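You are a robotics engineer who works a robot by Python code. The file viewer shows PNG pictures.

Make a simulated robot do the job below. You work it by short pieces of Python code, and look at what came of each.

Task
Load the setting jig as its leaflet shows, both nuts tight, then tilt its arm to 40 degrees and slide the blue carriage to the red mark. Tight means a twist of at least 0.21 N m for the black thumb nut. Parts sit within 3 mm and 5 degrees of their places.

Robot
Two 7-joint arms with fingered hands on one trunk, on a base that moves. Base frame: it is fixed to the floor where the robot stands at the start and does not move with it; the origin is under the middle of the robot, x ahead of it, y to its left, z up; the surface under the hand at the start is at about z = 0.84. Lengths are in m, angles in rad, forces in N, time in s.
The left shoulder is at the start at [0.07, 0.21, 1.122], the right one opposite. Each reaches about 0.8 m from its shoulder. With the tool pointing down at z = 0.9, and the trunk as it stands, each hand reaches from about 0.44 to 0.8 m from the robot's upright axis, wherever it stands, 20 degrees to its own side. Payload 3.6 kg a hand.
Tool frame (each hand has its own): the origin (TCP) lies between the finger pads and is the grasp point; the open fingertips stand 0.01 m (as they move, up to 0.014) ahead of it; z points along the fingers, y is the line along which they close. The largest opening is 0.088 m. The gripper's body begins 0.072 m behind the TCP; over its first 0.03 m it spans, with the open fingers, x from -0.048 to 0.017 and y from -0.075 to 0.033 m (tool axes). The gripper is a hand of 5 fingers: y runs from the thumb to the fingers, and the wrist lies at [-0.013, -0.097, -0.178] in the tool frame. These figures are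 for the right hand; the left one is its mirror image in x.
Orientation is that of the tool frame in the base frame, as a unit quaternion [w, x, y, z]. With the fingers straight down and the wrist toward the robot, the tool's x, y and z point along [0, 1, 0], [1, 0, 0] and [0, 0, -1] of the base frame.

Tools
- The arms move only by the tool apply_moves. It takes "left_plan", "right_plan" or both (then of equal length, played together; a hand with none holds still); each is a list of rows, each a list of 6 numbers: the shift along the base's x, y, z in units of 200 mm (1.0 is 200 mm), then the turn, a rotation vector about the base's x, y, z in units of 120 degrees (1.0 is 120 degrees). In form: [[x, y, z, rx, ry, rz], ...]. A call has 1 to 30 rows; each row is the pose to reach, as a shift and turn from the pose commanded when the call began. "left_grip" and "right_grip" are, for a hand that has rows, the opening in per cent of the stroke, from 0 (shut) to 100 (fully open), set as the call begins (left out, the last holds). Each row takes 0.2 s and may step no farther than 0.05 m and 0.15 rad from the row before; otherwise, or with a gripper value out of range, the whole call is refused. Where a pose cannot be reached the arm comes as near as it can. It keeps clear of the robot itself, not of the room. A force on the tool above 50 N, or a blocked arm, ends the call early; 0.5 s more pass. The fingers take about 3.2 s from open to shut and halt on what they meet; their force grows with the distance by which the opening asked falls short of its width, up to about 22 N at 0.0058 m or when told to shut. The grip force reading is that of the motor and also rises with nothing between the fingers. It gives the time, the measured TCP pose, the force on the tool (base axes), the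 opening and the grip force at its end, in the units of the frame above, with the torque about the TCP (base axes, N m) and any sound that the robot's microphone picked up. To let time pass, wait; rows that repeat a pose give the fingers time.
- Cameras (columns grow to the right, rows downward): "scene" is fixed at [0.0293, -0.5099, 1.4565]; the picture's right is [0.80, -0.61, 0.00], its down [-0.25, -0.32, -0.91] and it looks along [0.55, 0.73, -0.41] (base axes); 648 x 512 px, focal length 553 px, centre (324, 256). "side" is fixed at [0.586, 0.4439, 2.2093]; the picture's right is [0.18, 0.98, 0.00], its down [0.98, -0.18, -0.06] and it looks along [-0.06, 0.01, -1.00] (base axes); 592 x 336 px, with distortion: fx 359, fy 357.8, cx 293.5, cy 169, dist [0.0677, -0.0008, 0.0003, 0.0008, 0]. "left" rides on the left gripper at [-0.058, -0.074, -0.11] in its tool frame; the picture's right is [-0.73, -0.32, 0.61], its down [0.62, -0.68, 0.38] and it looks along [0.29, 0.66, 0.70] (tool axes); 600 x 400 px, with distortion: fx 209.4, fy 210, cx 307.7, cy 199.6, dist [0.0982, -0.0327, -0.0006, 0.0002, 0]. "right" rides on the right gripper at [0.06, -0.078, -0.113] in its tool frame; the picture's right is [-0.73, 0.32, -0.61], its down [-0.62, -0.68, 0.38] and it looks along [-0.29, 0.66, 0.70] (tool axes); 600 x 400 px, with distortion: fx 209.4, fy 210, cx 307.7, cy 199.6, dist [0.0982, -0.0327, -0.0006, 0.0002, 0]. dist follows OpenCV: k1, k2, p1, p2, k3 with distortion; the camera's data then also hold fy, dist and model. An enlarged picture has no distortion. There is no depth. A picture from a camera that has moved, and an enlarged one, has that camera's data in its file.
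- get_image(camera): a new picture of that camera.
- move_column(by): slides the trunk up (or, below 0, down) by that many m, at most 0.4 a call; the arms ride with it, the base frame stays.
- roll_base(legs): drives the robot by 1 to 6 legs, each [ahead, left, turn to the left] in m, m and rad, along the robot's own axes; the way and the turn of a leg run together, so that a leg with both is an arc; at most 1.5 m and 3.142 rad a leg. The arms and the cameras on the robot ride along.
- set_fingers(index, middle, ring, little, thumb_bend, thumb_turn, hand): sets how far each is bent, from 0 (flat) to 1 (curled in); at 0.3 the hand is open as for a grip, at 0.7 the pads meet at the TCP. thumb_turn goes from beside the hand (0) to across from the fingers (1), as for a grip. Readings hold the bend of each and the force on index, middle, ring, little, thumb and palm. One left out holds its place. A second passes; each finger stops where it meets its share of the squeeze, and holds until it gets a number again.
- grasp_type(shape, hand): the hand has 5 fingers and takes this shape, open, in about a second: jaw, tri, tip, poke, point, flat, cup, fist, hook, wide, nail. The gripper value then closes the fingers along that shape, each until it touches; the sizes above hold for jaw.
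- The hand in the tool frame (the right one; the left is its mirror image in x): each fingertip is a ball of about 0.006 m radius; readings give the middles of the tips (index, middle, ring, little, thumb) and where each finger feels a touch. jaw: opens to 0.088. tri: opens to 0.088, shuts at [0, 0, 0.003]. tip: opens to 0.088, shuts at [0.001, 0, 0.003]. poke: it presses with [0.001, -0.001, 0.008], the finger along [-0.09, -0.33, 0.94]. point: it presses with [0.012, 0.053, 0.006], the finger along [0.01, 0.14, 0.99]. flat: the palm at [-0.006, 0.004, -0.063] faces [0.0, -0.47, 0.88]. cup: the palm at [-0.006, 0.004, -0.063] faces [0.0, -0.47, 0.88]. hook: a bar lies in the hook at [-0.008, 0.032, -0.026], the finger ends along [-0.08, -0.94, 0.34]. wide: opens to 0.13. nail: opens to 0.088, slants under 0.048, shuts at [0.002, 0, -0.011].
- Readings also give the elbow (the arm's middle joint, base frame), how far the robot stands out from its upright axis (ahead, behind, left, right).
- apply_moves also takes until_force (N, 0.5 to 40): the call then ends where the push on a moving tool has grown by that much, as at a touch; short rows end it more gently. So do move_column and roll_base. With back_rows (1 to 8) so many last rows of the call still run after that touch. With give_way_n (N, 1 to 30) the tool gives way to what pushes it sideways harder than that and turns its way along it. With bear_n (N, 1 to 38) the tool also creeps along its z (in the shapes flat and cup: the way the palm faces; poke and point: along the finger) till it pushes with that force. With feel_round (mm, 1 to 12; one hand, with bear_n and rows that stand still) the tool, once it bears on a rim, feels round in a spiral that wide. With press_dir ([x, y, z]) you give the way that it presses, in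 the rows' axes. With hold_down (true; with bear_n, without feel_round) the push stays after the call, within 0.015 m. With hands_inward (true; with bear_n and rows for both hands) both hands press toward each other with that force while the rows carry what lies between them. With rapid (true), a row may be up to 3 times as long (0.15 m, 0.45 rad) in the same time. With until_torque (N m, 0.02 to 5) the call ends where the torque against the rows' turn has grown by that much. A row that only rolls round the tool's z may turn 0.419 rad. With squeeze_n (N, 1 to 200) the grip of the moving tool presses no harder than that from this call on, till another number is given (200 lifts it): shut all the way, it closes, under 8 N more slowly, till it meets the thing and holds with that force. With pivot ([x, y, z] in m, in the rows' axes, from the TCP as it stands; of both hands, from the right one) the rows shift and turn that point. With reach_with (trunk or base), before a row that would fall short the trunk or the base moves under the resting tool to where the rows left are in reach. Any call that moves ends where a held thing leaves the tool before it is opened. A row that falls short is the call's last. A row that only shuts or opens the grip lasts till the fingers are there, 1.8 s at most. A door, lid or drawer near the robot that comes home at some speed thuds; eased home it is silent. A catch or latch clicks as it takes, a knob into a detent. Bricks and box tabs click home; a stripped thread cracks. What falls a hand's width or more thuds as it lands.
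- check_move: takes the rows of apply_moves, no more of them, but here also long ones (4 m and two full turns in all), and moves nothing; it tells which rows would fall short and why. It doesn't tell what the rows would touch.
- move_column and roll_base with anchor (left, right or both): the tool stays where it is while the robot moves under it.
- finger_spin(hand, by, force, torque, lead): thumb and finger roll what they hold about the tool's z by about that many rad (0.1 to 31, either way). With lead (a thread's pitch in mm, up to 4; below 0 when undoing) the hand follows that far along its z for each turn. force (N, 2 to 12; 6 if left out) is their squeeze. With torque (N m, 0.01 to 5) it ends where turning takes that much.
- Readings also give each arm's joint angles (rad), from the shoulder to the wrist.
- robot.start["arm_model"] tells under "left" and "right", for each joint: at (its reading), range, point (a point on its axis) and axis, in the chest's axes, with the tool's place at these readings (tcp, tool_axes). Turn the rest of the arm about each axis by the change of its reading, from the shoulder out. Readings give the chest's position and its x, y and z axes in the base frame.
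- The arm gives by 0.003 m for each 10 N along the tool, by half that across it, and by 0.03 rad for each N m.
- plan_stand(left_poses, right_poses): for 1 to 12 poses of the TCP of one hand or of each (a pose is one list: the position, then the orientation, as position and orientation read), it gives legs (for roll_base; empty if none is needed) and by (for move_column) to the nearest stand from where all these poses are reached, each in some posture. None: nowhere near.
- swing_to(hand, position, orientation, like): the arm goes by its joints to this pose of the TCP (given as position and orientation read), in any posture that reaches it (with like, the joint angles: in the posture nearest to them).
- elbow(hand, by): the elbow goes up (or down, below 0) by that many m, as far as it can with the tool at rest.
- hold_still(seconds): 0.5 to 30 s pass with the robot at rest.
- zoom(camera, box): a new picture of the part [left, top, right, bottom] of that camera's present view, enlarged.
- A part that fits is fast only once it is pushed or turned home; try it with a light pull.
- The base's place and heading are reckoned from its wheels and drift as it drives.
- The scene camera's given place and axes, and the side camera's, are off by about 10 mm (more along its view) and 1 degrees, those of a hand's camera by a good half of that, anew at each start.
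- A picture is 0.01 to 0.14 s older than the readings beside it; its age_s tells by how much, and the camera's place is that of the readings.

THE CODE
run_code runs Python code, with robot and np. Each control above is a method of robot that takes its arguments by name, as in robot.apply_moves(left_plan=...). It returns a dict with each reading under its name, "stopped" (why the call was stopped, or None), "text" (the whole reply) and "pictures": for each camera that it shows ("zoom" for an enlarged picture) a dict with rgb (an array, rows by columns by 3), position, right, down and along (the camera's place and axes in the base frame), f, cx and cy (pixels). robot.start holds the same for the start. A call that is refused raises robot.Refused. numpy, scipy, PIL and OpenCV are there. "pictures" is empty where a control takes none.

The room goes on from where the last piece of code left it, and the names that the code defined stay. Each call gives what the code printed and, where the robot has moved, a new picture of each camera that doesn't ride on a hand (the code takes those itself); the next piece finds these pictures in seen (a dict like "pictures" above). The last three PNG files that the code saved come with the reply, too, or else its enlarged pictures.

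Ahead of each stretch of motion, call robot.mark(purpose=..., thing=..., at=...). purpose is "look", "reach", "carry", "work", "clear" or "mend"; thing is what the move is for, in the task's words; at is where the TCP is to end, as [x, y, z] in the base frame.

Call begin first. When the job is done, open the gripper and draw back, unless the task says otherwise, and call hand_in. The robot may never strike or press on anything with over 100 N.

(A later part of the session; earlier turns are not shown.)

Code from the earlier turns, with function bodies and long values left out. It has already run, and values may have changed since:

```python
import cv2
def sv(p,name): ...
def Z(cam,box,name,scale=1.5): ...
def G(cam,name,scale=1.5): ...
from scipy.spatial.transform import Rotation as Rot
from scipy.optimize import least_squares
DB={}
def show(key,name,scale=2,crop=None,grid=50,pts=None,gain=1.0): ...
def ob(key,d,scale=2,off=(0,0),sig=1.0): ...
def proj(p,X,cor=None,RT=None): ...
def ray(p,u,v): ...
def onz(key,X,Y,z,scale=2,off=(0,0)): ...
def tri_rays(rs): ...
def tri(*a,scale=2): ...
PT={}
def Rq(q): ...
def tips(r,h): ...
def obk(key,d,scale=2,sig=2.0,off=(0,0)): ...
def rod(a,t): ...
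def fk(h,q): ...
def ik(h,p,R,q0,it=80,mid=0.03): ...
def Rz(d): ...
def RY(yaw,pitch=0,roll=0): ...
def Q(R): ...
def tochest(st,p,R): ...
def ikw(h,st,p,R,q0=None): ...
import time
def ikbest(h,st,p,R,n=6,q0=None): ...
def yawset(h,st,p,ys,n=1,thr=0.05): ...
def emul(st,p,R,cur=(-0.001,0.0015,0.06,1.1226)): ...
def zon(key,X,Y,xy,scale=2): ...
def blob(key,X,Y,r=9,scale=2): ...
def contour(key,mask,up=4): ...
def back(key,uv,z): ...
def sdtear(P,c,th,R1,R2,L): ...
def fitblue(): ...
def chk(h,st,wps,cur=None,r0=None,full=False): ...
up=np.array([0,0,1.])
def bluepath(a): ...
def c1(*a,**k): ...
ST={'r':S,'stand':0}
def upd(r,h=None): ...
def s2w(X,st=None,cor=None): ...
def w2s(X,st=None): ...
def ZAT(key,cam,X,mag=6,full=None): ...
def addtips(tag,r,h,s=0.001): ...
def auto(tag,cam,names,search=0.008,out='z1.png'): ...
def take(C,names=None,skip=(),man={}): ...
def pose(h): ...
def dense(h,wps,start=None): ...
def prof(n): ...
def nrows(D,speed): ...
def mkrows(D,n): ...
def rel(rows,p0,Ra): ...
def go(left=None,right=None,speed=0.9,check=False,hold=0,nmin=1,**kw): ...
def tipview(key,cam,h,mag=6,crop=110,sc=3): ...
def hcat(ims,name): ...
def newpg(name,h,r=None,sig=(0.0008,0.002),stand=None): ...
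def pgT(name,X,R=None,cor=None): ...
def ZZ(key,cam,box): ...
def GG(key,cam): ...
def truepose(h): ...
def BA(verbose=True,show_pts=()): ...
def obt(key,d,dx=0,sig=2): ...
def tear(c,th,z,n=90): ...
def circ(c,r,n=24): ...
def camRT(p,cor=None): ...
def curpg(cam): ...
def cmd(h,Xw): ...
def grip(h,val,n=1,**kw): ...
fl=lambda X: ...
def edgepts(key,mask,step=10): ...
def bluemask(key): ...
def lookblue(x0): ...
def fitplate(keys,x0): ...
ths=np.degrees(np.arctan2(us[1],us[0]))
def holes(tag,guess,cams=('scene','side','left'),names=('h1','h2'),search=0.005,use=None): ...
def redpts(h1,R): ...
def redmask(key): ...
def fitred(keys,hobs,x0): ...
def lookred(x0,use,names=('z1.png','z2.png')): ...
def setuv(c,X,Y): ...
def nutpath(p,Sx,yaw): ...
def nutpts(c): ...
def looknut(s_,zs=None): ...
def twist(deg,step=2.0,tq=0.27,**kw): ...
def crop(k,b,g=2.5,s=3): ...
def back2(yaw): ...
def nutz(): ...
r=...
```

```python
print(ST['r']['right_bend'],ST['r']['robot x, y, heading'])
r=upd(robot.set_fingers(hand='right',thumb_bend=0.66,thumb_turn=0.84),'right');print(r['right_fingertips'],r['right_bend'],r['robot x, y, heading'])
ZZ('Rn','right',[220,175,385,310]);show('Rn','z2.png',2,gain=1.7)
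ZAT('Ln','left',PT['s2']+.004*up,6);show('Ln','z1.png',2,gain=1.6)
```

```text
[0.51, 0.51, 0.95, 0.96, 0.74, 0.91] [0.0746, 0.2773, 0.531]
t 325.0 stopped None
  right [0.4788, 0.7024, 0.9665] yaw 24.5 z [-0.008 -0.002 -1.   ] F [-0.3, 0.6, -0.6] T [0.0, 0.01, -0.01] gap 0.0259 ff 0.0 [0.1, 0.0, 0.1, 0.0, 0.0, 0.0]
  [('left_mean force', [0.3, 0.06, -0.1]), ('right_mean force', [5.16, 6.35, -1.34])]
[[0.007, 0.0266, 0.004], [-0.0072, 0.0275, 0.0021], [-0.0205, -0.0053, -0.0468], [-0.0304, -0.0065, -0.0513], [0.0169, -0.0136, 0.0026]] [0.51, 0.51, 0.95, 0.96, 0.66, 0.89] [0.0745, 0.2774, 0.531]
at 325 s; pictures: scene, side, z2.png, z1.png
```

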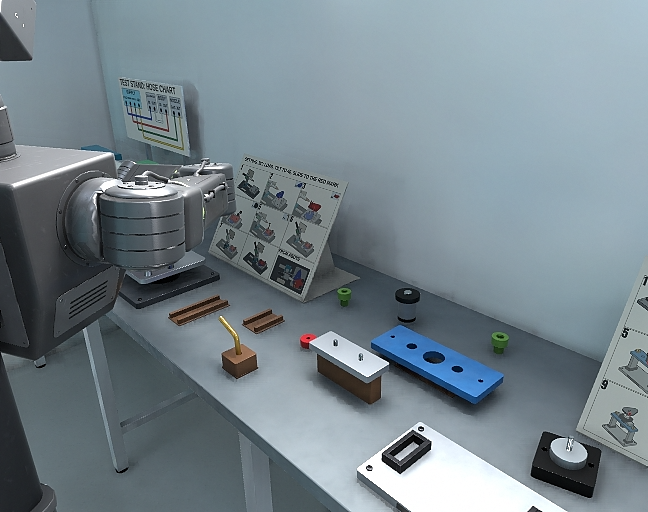

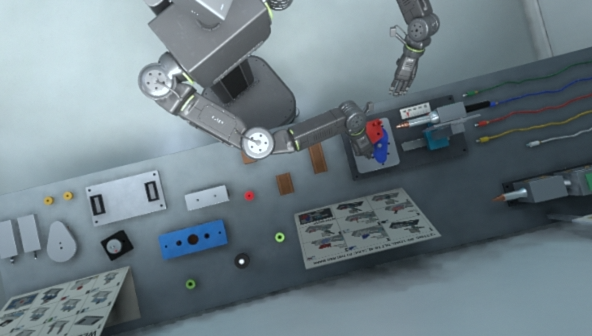

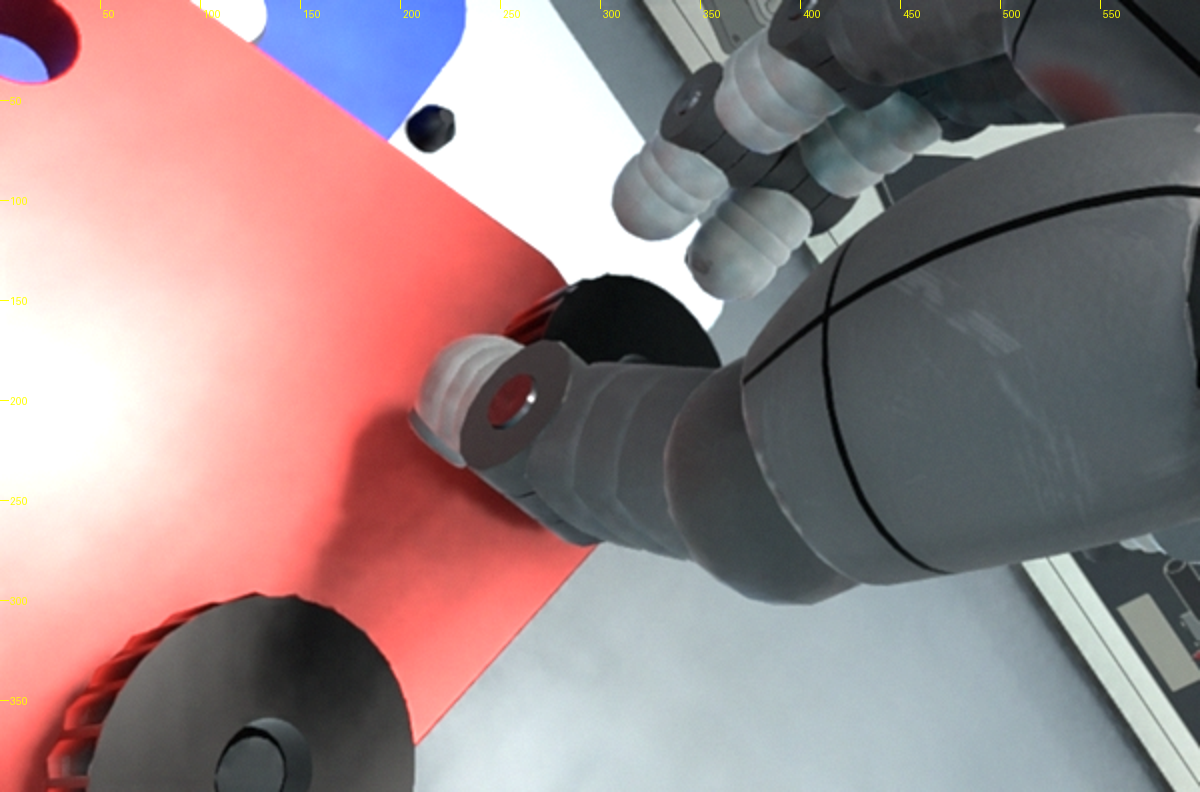

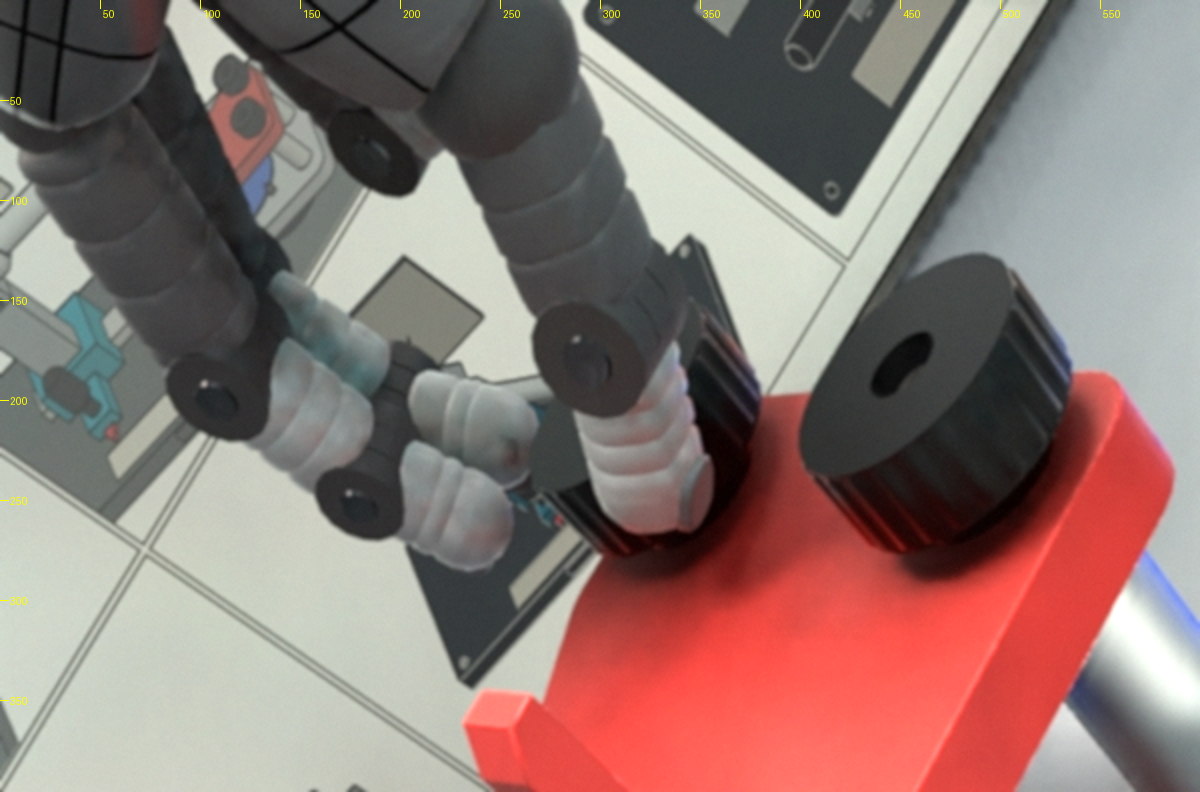

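```python
p,Rp=pose('right')
robot.mark(purpose='mend',thing='second black thumb nut',at=[.4812,.702,.962])
r=go(right=[(p+.010*up,None)],speed=.3)
r=go(right=[([.4806,.702,.977],RY(55)),([.4812,.7018,.972],RY(76)),([.4812,.7018,.9625],RY(76))],speed=.6,right_grip=45,hold=1);print(r['right_fingertips'],r['right_shape'])
ZZ('Rn','right',[240,185,385,300]);pt,Rt=truepose('right')
show('Rn','z1.png',2,gain=1.7,pts={'axis':proj('Rn',np.r_[pt[:2],PT['nB'][2]])-.5,'n':proj('Rn',np.r_[PT['s2'][:2],PT['nB'][2]])-.5})
```

```text
t 325.7 stopped None
  right [0.4791, 0.7028, 0.9768] yaw 24.5 z [-0.01  -0.001 -1.   ] F [-0.1, -0.6, 0.3] T [0.02, 0.02, 0.02] gap 0.0258 ff 0.1 [0.1, 0.0, 0.0, 0.0, 0.0, 0.0]
  [("right joints allow a turn about the tool's z of", [0.349, -1.047])]
t 328.7 stopped None
  right [0.4822, 0.7011, 0.9622] yaw 75.9 z [ 0.006  0.001 -1.   ] F [0.0, -0.6, 0.0] T [0.0, -0.03, 0.03] gap 0.0394 ff 0.0 [0.0, 0.0, 0.0, 0.0, 0.1, 0.1]
  [("right joints allow a turn about the tool's z of", [1.222, -0.175])]
[[0.0069, 0.0254, 0.0041], [-0.007, 0.0256, 0.0038], [-0.0205, -0.0053, -0.0468], [-0.0304, -0.0065, -0.0513], [0.0001, -0.0266, 0.0029]] tri
at 329 s; pictures: scene, side, z1.png
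```

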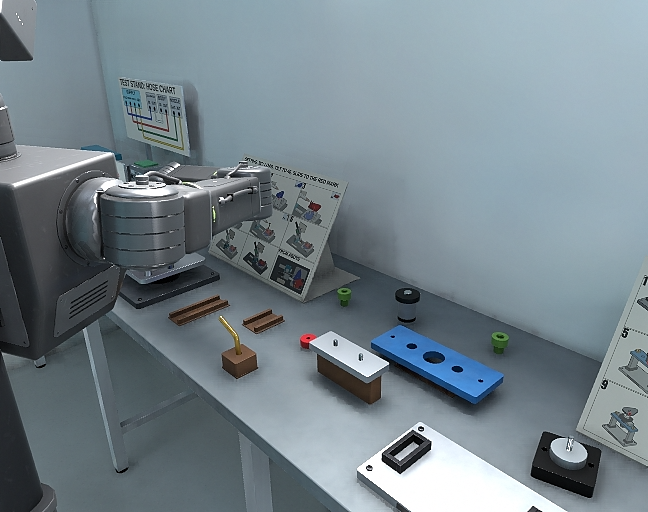

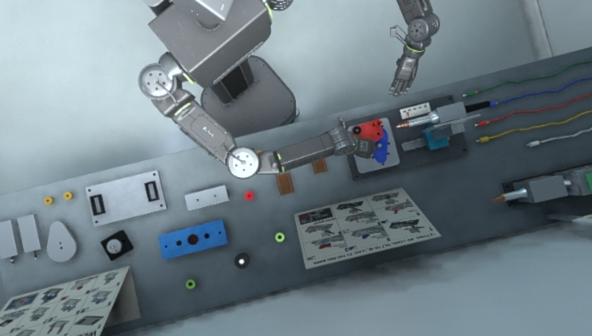

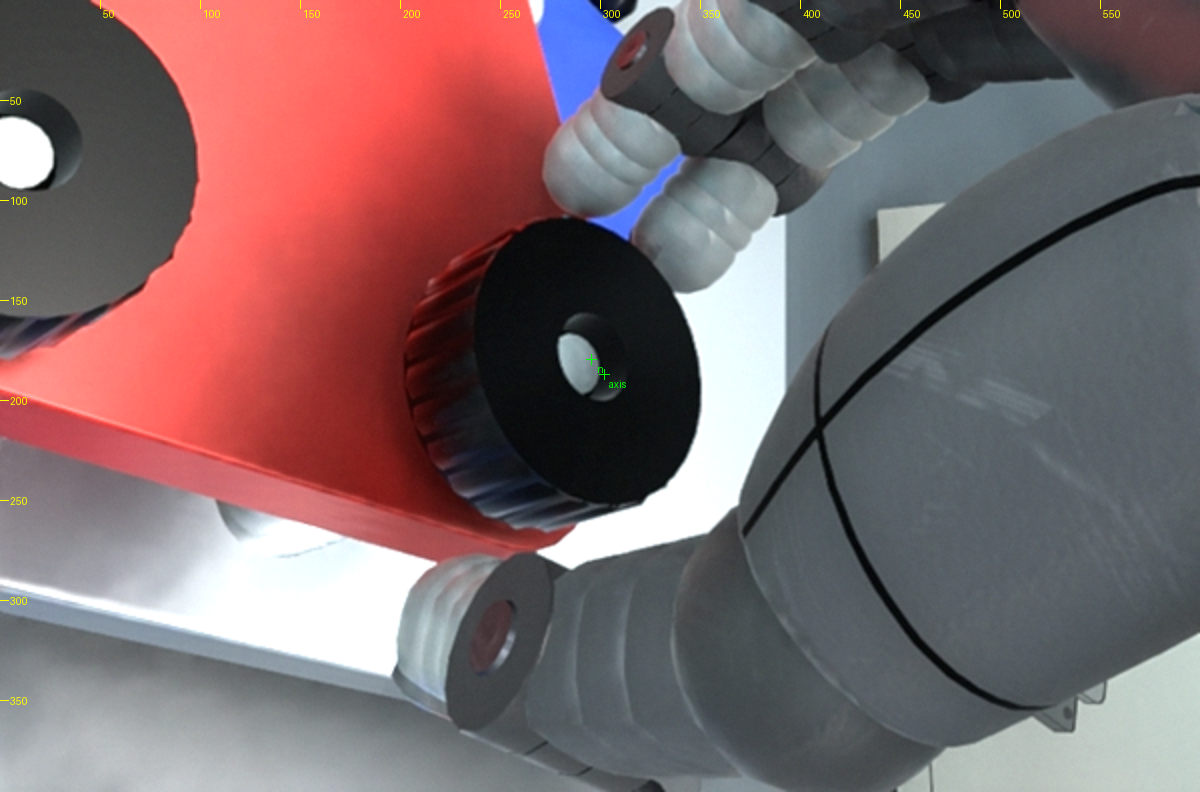

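```python
robot.mark(purpose='work',thing='second black thumb nut',at=[.4815,.7022,.962])
r=upd(robot.apply_moves(right_plan=[[-.0005/.2,.0012/.2,-.0005/.2,0,0,0]]*9,right_grip=0,squeeze_n=22),'right');print(r['right_fingertips'])
if r['right_finger_force']>10 and r['right_finger forces'][4]>10:
    r=twist(30,step=2.0,tq=0.27);print(r['right_fingertips'],r['right_joint angles'])
ZZ('Rn','right',[240,185,385,300]);show('Rn','z1.png',2,gain=1.7)
```

```text
t 330.9 stopped None
  right [0.4817, 0.7018, 0.9614] yaw 75.9 z [ 0.006  0.001 -1.   ] F [1.5, -2.8, -0.9] T [0.02, 0.02, 0.02] gap 0.0181 ff 21.9 [12.1, 8.1, 0.0, 0.0, 21.8, 0.0]
  [('left_mean force', [0.0, 0.07, -0.17]), ('right_mean force', [0.84, -0.81, 0.15]), ('right_touch', [[0.0076, 0.0131, 0.0029], [-0.0059, 0.0115, 0.003], None, None, [0.0002, -0.0138, 0.0018]]), ("right joints allow a turn about the tool's z of", [1.222, -0.175])]
[[0.0081, 0.0152, 0.0034], [-0.0085, 0.0147, 0.0032], [-0.0217, -0.0068, -0.0542], [-0.0316, -0.0059, -0.0586], [-0.0013, -0.0173, 0.0014]]
t 334.2 stopped stopped in row 11 (right hand): the torque grew by the amount asked; the commanded pose is now the measured one
  right [0.481, 0.7026, 0.9611] yaw 57.8 z [ 0.  0. -1.] F [-1.6, 1.5, -0.3] T [0.01, -0.02, 0.29] gap 0.0177 ff 22.1 [15.4, 9.7, 0.1, 0.0, 21.3, 0.0]
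  [('right_touch', [[0.0066, 0.0126, 0.0033], [-0.007, 0.012, 0.004], None, None, [-0.0011, -0.0145, 0.0024]]), ("right joints allow a turn about the tool's z of", [0.873, -0.524]), ('stopped in row 11 (right hand)', 'the torque grew by the amount asked; the commanded pose is now the measured one')]
[[0.0078, 0.0152, 0.0035], [-0.0071, 0.0144, 0.0028], [-0.0219, -0.0035, -0.0549], [-0.0303, -0.0046, -0.0589], [-0.0012, -0.018, 0.002]] [1.428, -0.052, -1.672, 1.21, -2.206, 1.014, -2.159]
at 334 s; pictures: scene, side, z1.png
```

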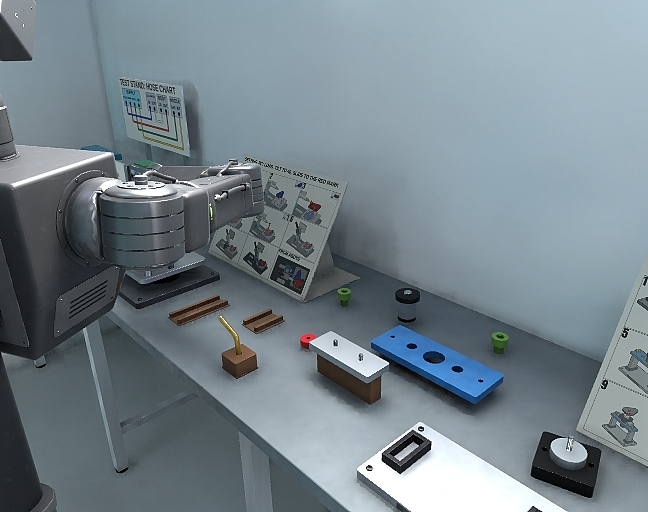

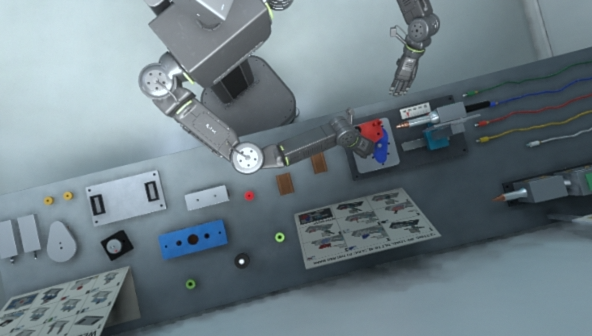

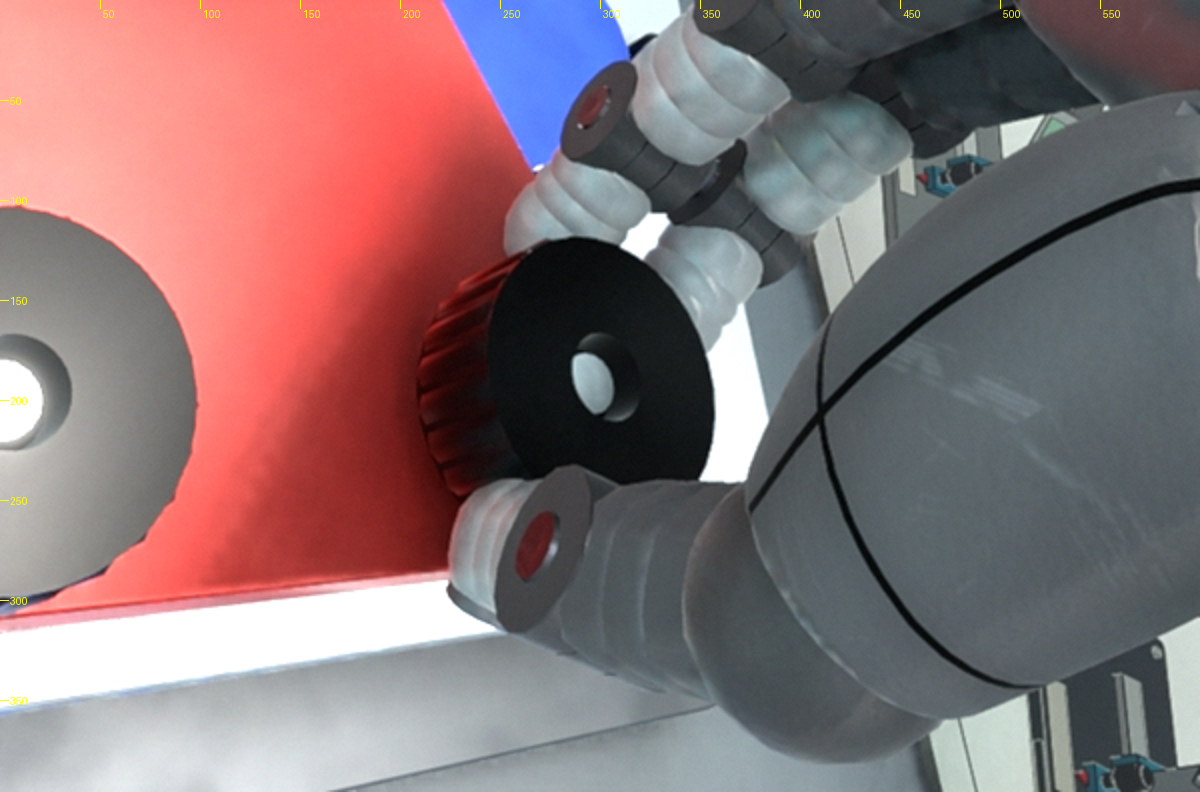

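```python
p,Rp=pose('right')
robot.mark(purpose='clear',thing='second black thumb nut',at=[.50,.60,1.04])
r=grip('right',46)
if max(r['right_finger forces'])<1:
    r=go(right=[(p+.025*up,None),(p+[.008,-.03,.06],None),([.52,.57,1.04],RY(50))],speed=.7)
Jr=Rz(ths);J=lambda X:((np.array(X)-[PT['s1'][0],PT['s1'][1],0])@Jr);JW=lambda u,v,z:Jr@np.array([u,v,z])+[PT['s1'][0],PT['s1'][1],0]
for n in('noz','bx1','bx2','bx3','pl1','pl2','rm','sc2','sc3','j3','blk','pinend'): print(n,J(PT[n]))
def onu(key,X,Y,u,scale=2):
    T,d=ray(key,(X+.5)/scale,(Y+.5)/scale);Tj=J(T);dj=d@Jr;return Tj+dj*(u-Tj[0])/dj[0]
show('L1_scale','z1.png',2,gain=1.2);show('L1_handle','z2.png',2,gain=2.0)
ZAT('Sp','scene',PT['blk']+[0,.015,.025],6);show('Sp','z3.png',2)
```

```text
t 335.9 stopped None
  right [0.4803, 0.701, 0.9613] yaw 57.5 z [ 0.004 -0.001 -1.   ] F [-0.4, 0.4, 0.8] T [-0.02, 0.02, 0.0] gap 0.0405 ff 0.0 [0.0, 0.0, 0.0, 0.0, 0.0, 0.1]
  [('left_mean force', [0.03, -0.02, 0.06]), ('right_mean force', [-0.5, 0.48, -0.18]), ("right joints allow a turn about the tool's z of", [0.873, -0.524])]
t 337.8 stopped None
  right [0.5192, 0.57, 1.0398] yaw 50.0 z [ 0.001  0.002 -1.   ] F [-0.3, -0.7, -0.5] T [-0.02, 0.0, -0.01] gap 0.0402 ff 0.0 [0.0, 0.0, 0.1, 0.0, 0.1, 0.0]
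  [("right joints allow a turn about the tool's z of", [1.571, -0.698])]
noz [0.029  0.1145 1.025 ]
bx1 [0.0049 0.2492 1.05  ]
bx2 [0.0051 0.3325 1.0499]
bx3 [0.0535 0.3314 1.05  ]
pl1 [0.0634 0.1947 1.0247]
pl2 [0.0623 0.3324 1.1239]
rm [-0.0118  0.2228  0.8567]
sc2 [-0.0104  0.3078  0.8568]
sc3 [-0.0107  0.1976  0.8567]
j3 [0.0292 0.0721 0.9484]
blk [-0.0163 -0.3979  0.875 ]
pinend [-0.016  -0.3443  0.931 ]
at 338 s; pictures: scene, side, z1.png, z2.png, z3.png
```

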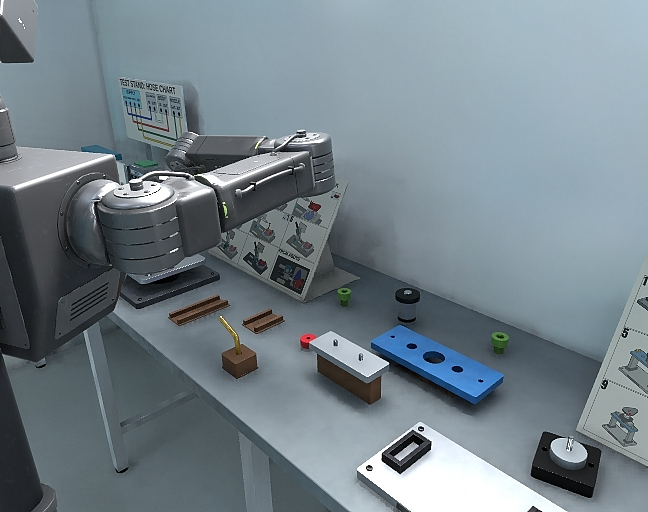

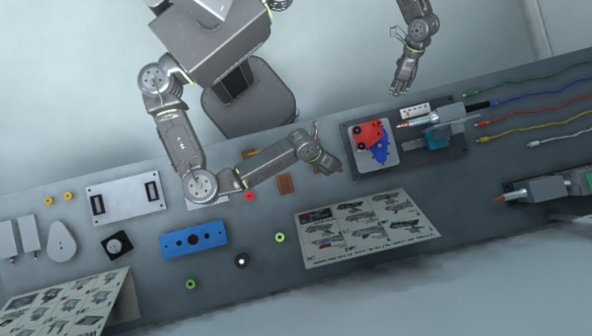

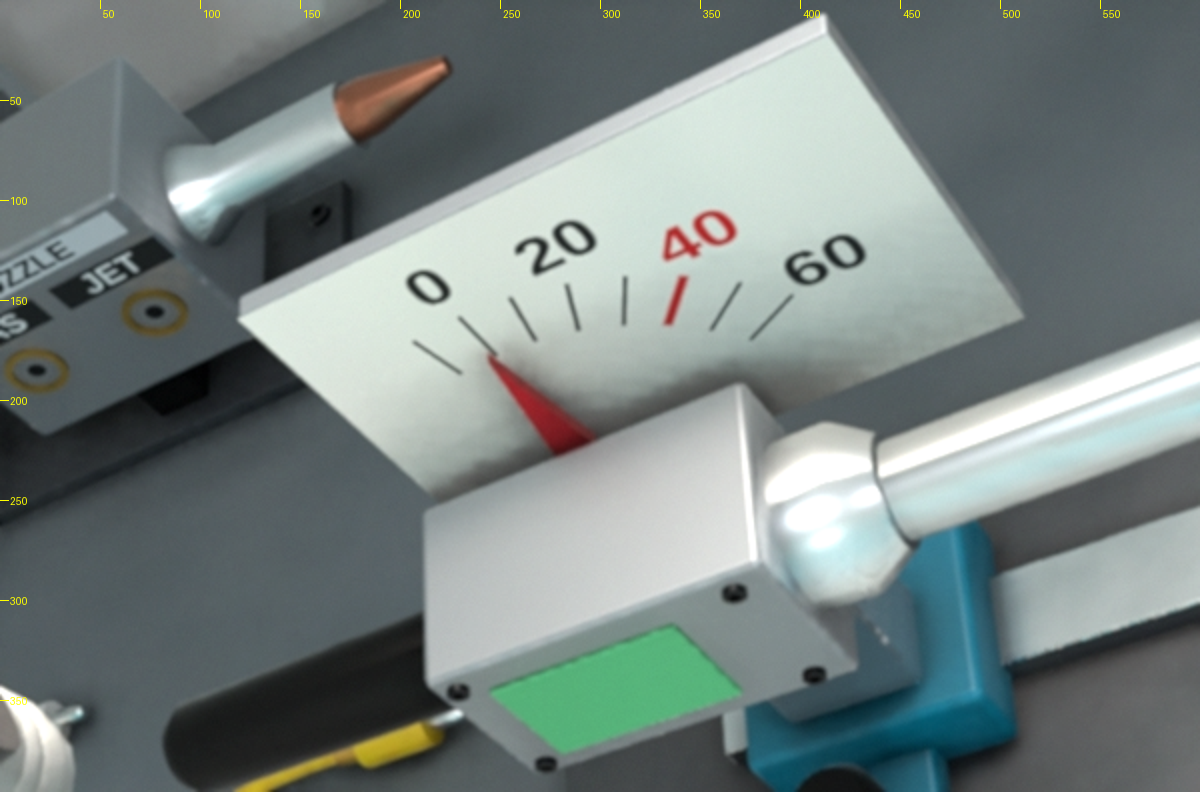

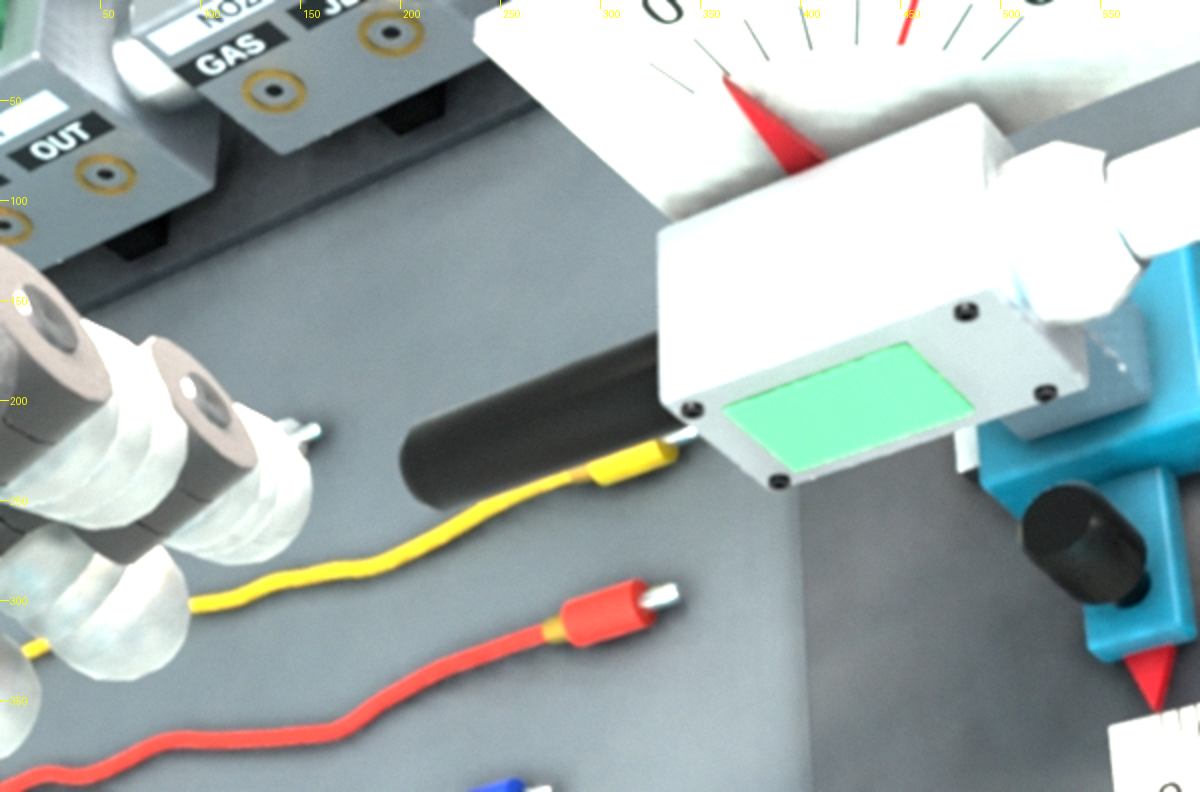

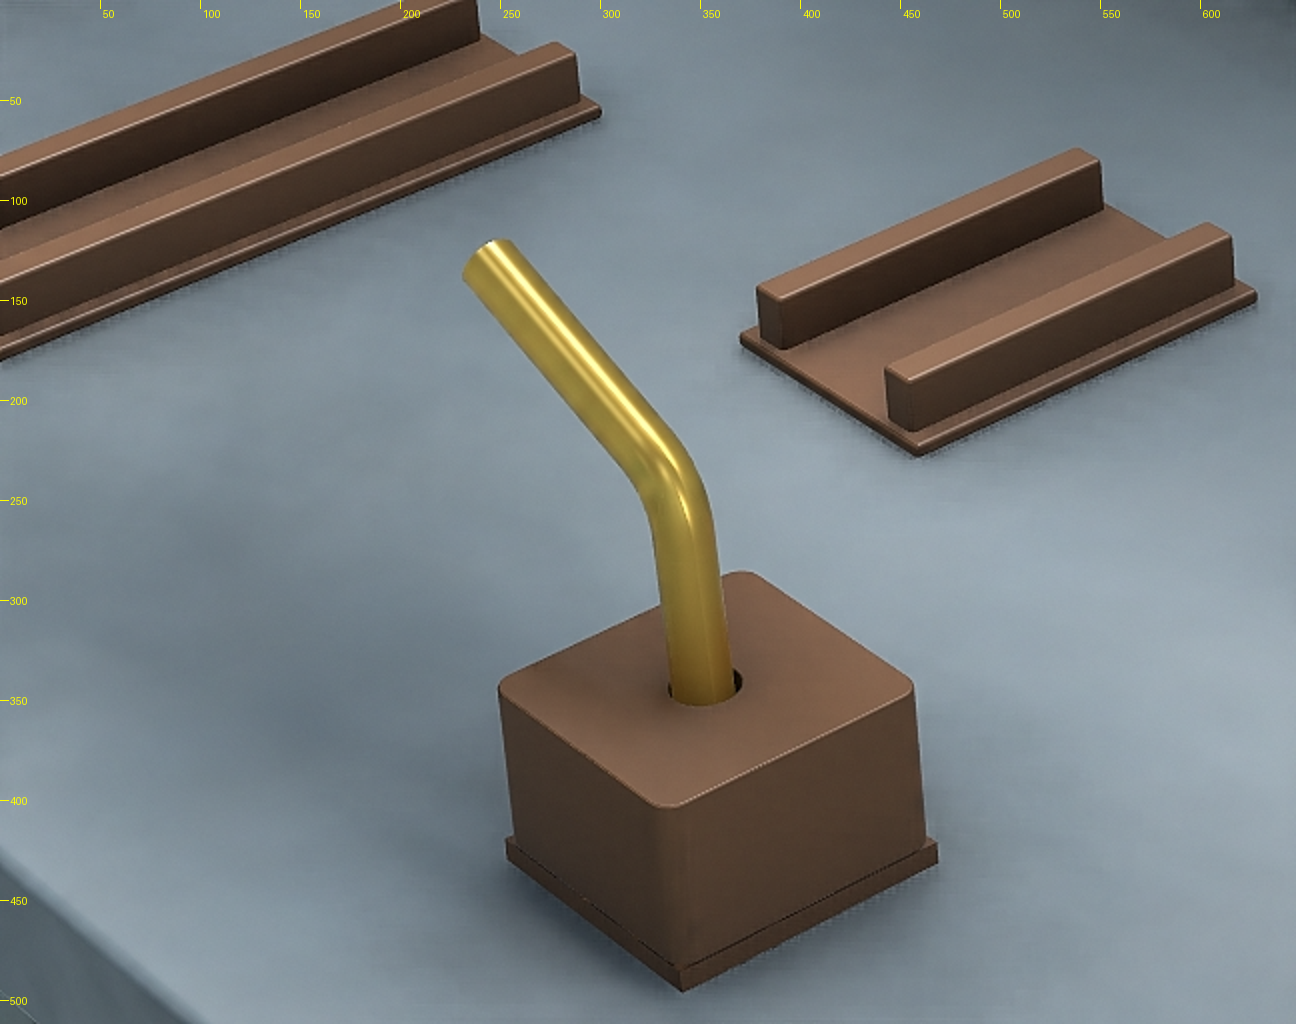

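```python
ticks={-10:((414,341),(461,373)),0:((459,317),(497,354)),10:((511,297),(536,341)),20:((567,284),(579,330)),30:((625,276),(624,325)),40:((683,276),(669,325)),50:((740,282),(711,330)),60:((793,295),(751,340))}
A=np.zeros((2,2));b=np.zeros(2)
for a_,(o,i) in ticks.items():
    O=onu('L1_scale',*o,.0628)[1:];I=onu('L1_scale',*i,.0628)[1:];d=np.array([-np.sin(np.radians(a_)),np.cos(np.radians(a_))]);M=np.eye(2)-np.outer(d,d);A+=M;b+=M@(O+I)/2
piv=np.linalg.solve(A,b);print('pivot v,z',piv,'pointer',onu('L1_scale',490,356,.0595))
print('handle end',onu('L1_handle',428,464,.029),J(onz('side_arm',991,121,1.025)),'dia',np.linalg.norm(onz('side_arm',870,112,1.025)-onz('side_arm',888,183,1.025)))
ck=tri(('L1_handle',1062,518),('scene_arm',558,738),('L0_arm',718,514));print('knob top',J(ck[0]),ck[1],'dia',88/2/DB['scene_arm']['f']*1.55,'bottom',zon('scene_arm',567,818,ck[0]),'bar',zon('scene_arm',575,866,ck[0]))
print('pointer',J(tri(('L1_handle',1158,712),('scene_arm',481,922))[0]))
def pinline(ang=22.,Ls=.068,La=.057,rb=.012,n=40):
    # pin frame: origin where the two axes meet, shank down, arm toward +y
    a=np.radians(ang);phi=np.pi/2-a;t=rb*np.tan(phi/2);P=[[0,0,-z] for z in np.linspace(Ls,t,n//2)]
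    P+=[[0,rb-rb*np.cos(s),-t+rb*np.sin(s)] for s in np.linspace(0,phi,10)[1:-1]]
    P+=[[0,s*np.cos(a),s*np.sin(a)] for s in np.linspace(t,La,n//2)];return np.array(P)
def yellow(key):
    a=cv2.GaussianBlur(np.asarray(DB[key]['rgb']).astype(np.float32),(0,0),0.6);return np.minimum((a[...,1]-a[...,2])/(a[...,1]+15)-0.2,(a[...,1]/(a[...,0]+1)-.6))
def pinedges(k):
    m=cv2.resize(yellow(k),None,fx=4,fy=4,interpolation=cv2.INTER_CUBIC)>0;m=cv2.morphologyEx(m.astype(np.uint8),cv2.MORPH_CLOSE,np.ones((25,25),np.uint8))
    cs,_=cv2.findContours(m,cv2.RETR_EXTERNAL,cv2.CHAIN_APPROX_NONE);L=[(c[::12,0,:]+.5)/4 for c in cs if cv2.contourArea(c)>1500];return np.vstack(L) if L else np.zeros((0,2))
PINP=[22.,.012]
def fitpin(keys,X0,Rn,shape=False,Ls=.068,extra=None,rad=.005):
    E=[pinedges(k) for k in keys];RT=[camRT(DB[k]) for k in keys]
    def res(x):
        R=Rot.from_rotvec(x[3:6]).as_matrix()@Rn;ang,rb=(x[6:8] if shape else PINP);W=pinline(ang,Ls,.057,rb,8)@R.T+x[:3];out=[]
        for k,e,rt in zip(keys,E,RT):
            if not len(e): continue
            p=DB[k];d=np.c_[(e[:,0]-p['cx'])/p['f'],(e[:,1]-p['cy'])/p['f'],np.ones(len(e))]@rt[0].T;d/=np.linalg.norm(d,axis=1)[:,None]
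            Q_=W-rt[1];Pp=Q_[None]-(d@Q_.T)[:,:,None]*d[:,None];a_=Pp[:,:-1];s=Pp[:,1:]-a_;t=np.clip(-(a_*s).sum(2)/((s*s).sum(2)+1e-12),0,1)
            out.append(np.linalg.norm(a_+t[...,None]*s,axis=2).min(1)-rad)
        if extra: out.append(extra(x[:3],R))
        return np.concatenate(out)
    x=np.r_[X0,0,0,0,PINP if shape else []]
    for fs,lo in((.002,'cauchy'),(.001,'arctan'),(.0005,'arctan')): s=least_squares(res,x,loss=lo,f_scale=fs,x_scale=([.001]*3+[.02]*3+[1,.002])[:len(x)],max_nfev=80);x=s.x
    print('inl %.2f'%np.mean(np.abs(s.fun)<.0006),x[:3],np.degrees(x[3:6]),x[6:]);return x,Rot.from_rotvec(x[3:6]).as_matrix()@Rn
xpin,Rpin=fitpin(['Sp','side_parts','L0_parts','L2c'],np.r_[PT['blk'][:2],.910],Jr,True,Ls=.036)
print('end in pin frame',Rpin.T@(PT['pinend']-xpin[:3]));PINP[:]=xpin[6:8]
W=pinline(PINP[0],.068,.057,PINP[1])@Rpin.T+xpin[:3];show('Sp','z1.png',1.5,pts=np.vstack([proj('Sp',W),pinedges('Sp')])-.5)
```

```text
pivot v,z [0.2926 1.0239] pointer [0.0595 0.292  1.0842]
handle end [0.029  0.418  1.0277] [0.0298 0.4204 1.025 ] dia 0.025611637696788956
knob top [0.0237 0.291  0.9163] [0.00012404722493375986, 0.0010979847406026853, 0.0010995089742574164] dia 0.02888117218599136 bottom [0.4238 0.9867 0.8888] bar [0.4235 0.9868 0.8718]
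pointer [-0.0111  0.2914  0.8619]
inl 0.19 [0.4313 0.3119 0.8775] [14.1082 49.3378 55.3567] [41.6818 -0.4129]
end in pin frame [0.0059 0.0503 0.0416]
at 338 s; pictures: z1.png
```

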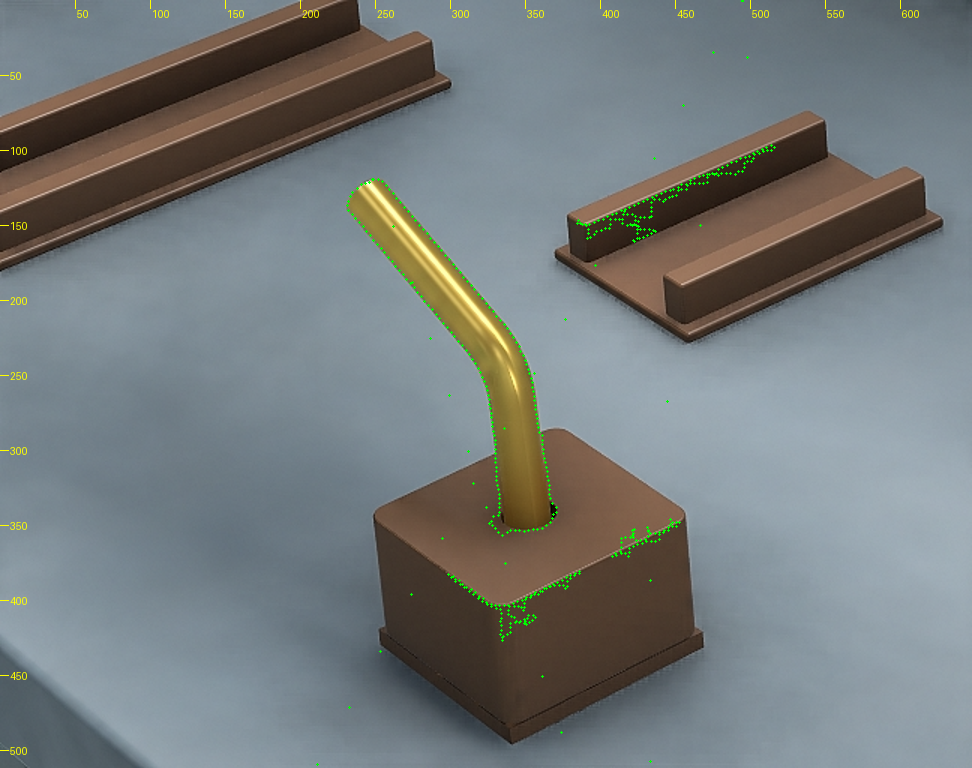

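```python
def yellow(key):
    a=cv2.GaussianBlur(np.asarray(DB[key]['rgb']).astype(np.float32),(0,0),0.6);r_,g_,b_=a[...,0],a[...,1],a[...,2]
    return np.minimum(np.minimum((g_-b_-4)/(g_+15)-0.2,((g_-b_)-0.55*(r_-b_))/60),(r_-g_+4)/60)
PINP[:]=[22.,.012]
xpin,Rpin=fitpin(['Sp','side_parts','L0_parts','L2c'],np.r_[PT['blk'][:2],.910],Jr,True,Ls=.036)
print('end in pin frame',Rpin.T@(PT['pinend']-xpin[:3]));PINP[:]=xpin[6:8]
W=pinline(PINP[0],.068,.057,PINP[1])@Rpin.T+xpin[:3];show('Sp','z1.png',1.5,pts=np.vstack([proj('Sp',W),pinedges('Sp')])-.5)
U=Jr[:,0];Vv=Jr[:,1]
def rotu(d): return rod(U,np.radians(d))
def tasks(roll=20):
    Rp_=rotu(roll)@RY(ths);Pp=JW(-.016,-.388,.917)
    T={'rpick':('right',Pp,Rp_),'rlift':('right',Pp+.06*up,Rp_),'rplace':('right',JW(.019,.072,.977),Rz(90)@Rp_),'rhov':('right',JW(.019,.072,1.035),Rz(90)@Rp_)}
    for a_ in(0,40): T['h%d'%a_]=('left',JW(.029,.292+.1*np.cos(np.radians(a_)),1.025+.1*np.sin(np.radians(a_))),rotu(a_-15)@RY(ths,25))
    Rk=np.array([np.cross(Vv,U*.77-up*.64),Vv,U*.77-up*.64]).T
    for v_ in(.291,.223): T['k%d'%(v_*1000)]=('left',JW(.022,v_,.906),Rk)
    return T
t=time.time();TT=tasks()
for st in[(x,y,h,z) for x in(-.05,.04) for y in(.52,.64) for h in(-10,10) for z in(1.23,1.33)]:
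    o=[]
    for n,(h,p,R) in TT.items():
        b=ikbest(h,st,p,R,2,np.array(ST['r'][h+'_joint angles']));o.append('%s:%s'%(n,'%.2f'%b[1] if b else ' x  '))
    print(st,' '.join(o))
print(time.time()-t)
```

```text
inl 0.72 [0.435  0.2996 0.9108] [-1.4701 -0.6434  0.2825] [23.0715  0.013 ]
end in pin frame [0.0004 0.05   0.0215]
(-0.05, 0.52, -10, 1.23) rpick:0.62 rlift:0.53 rplace: x   rhov: x   h0:0.45 h40:0.45 k291:0.41 k223:0.18
(-0.05, 0.52, -10, 1.33) rpick:0.48 rlift:0.69 rplace: x   rhov: x   h0:0.79 h40:0.57 k291:0.18 k223:0.34
(-0.05, 0.52, 10, 1.23) rpick:0.37 rlift:0.28 rplace:0.19 rhov: x   h0:0.82 h40:0.61 k291:0.37 k223:0.33
(-0.05, 0.52, 10, 1.33) rpick:0.55 rlift:0.45 rplace: x   rhov:0.18 h0:0.78 h40:0.69 k291:0.48 k223:0.44
(-0.05, 0.64, -10, 1.23) rpick:0.77 rlift:0.33 rplace:0.00 rhov:0.00 h0:0.46 h40:0.13 k291:0.29 k223:0.22
(-0.05, 0.64, -10, 1.33) rpick:0.60 rlift:0.28 rplace: x   rhov: x   h0:0.63 h40:0.23 k291:0.44 k223:0.34
(-0.05, 0.64, 10, 1.23) rpick:0.58 rlift:0.39 rplace:0.25 rhov:0.44 h0:0.59 h40:0.31 k291:0.28 k223:0.22
(-0.05, 0.64, 10, 1.33) rpick:0.53 rlift:0.66 rplace:0.29 rhov:0.27 h0:0.74 h40:0.40 k291:0.40 k223:0.31
(0.04, 0.52, -10, 1.23) rpick:0.29 rlift:0.20 rplace: x   rhov: x   h0:0.34 h40:0.15 k291:0.05 k223: x  
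(0.04, 0.52, -10, 1.33) rpick:0.52 rlift:0.37 rplace: x   rhov: x   h0:0.23 h40:0.40 k291:0.33 k223:0.38
(0.04, 0.52, 10, 1.23) rpick:0.09 rlift: x   rplace:0.38 rhov:0.34 h0:0.73 h40:0.36 k291:0.37 k223:0.29
(0.04, 0.52, 10, 1.33) rpick:0.35 rlift:0.18 rplace:0.37 rhov:0.39 h0:0.95 h40:0.46 k291:0.46 k223:0.43
(0.04, 0.64, -10, 1.23) rpick:0.46 rlift:0.39 rplace:0.29 rhov:0.28 h0:0.30 h40: x   k291:0.09 k223:0.09
(0.04, 0.64, -10, 1.33) rpick:0.64 rlift:0.55 rplace:0.26 rhov:0.30 h0:0.46 h40:0.03 k291:0.43 k223:0.37
(0.04, 0.64, 10, 1.23) rpick:0.33 rlift:0.24 rplace: x   rhov: x   h0:0.35 h40:0.03 k291:0.25 k223:0.26
(0.04, 0.64, 10, 1.33) rpick:0.36 rlift:0.41 rplace:0.40 rhov:0.41 h0:0.51 h40:0.13 k291:0.47 k223:0.38
4.158151149749756
at 338 s; pictures: z1.png
```

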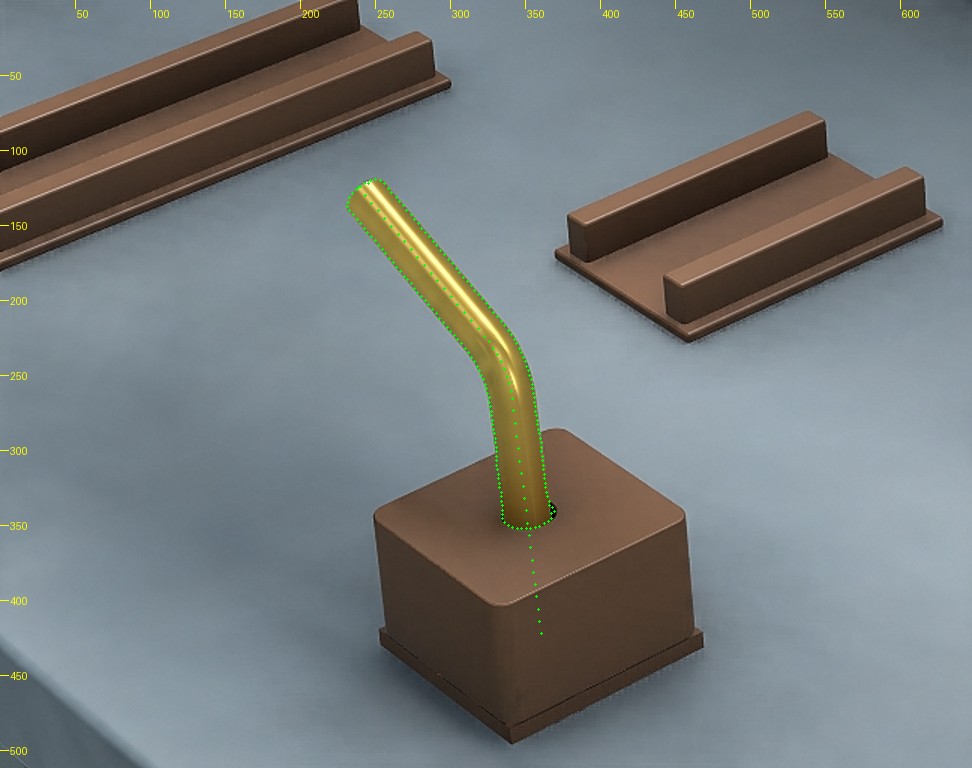

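```python
def curstand():
    r=ST['r'];x,y,h=r['robot x, y, heading'];return (x,y,np.degrees(h),r['chest position'][2])
def c2(h,st,w): return chk(h,st,w,cur=curstand(),r0=ST['r']).split('\n')[0][:190]
TT=tasks(22)
Pp,Rpk=TT['rpick'][1:];Pl,Rpl_=TT['rplace'][1:]
pinpath=[(Pp+[.02,-.02,.14],RY(10)),(Pp+.04*up,Rpk),(Pp,Rpk),(Pp+.06*up,Rpk),([.50,.5,1.06],Rz(40)@Rpk),(Pl+[.01,-.04,.085],Rpl_),(Pl+.055*up,Rpl_),(Pl,Rpl_),(Pl,Rz(8)@Rpl_)]
hp=[([.30,1.08,1.14],RY(-15)),(TT['h0'][1]+[-.02,0,.05],TT['h0'][2]),TT['h0'][1:],TT['h40'][1:],(TT['h40'][1]+[-.09,0,.05],TT['h40'][2]),(TT['k291'][1]+[-.09,0,.06],TT['k291'][2]),TT['k291'][1:],TT['k223'][1:],(TT['k223'][1]+[-.08,0,.05],TT['k223'][2])]
for st in[(0,.58,12,1.31),(0,.58,18,1.31),(-.03,.58,15,1.31),(.02,.56,15,1.33),(-.03,.62,18,1.28)]:
    print(st);print('  R',c2('right',st,pinpath));print('  L',c2('left',st,hp))
```

```text
(0, 0.58, 12, 1.31)
  R right hand would fall short: row 3, 6, 7, 8, 9 (row 3: joint 3, 5 at its end (1 is at the shoulder); short by 0.009 m and 0.0 rad; another posture of the arm reaches the last pose; with reac
  L every row is in reach
(0, 0.58, 18, 1.31)
  R right hand would fall short: row 6, 7, 8, 9 (row 6: joint 7 at its end (1 is at the shoulder); short by 0.176 m and 0.681 rad; another posture of the arm reaches the last pose; with reach_wi
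  L every row is in reach
(-0.03, 0.58, 15, 1.31)
  R right hand would fall short: row 6, 7, 8, 9 (row 6: joint 7 at its end (1 is at the shoulder); short by 0.228 m and 0.873 rad; another posture of the arm reaches the last pose; with reach_wi
  L every row is in reach
(0.02, 0.56, 15, 1.33)
  R right hand would fall short: row 3, 4, 6, 7, 8, 9 (row 3: joint 3, 5 at its end (1 is at the shoulder); short by 0.033 m and 0.0 rad; another posture of the arm reaches the last pose; with r
  L every row is in reach
(-0.03, 0.62, 18, 1.28)
  R right hand would fall short: row 5, 6, 7, 8, 9 (row 5: joint 3, 7 at its end (1 is at the shoulder); short by 0.064 m and 0.209 rad; another posture of the arm reaches the last pose; with re
  L every row is in reach
at 338 s; pictures: scene, side
```

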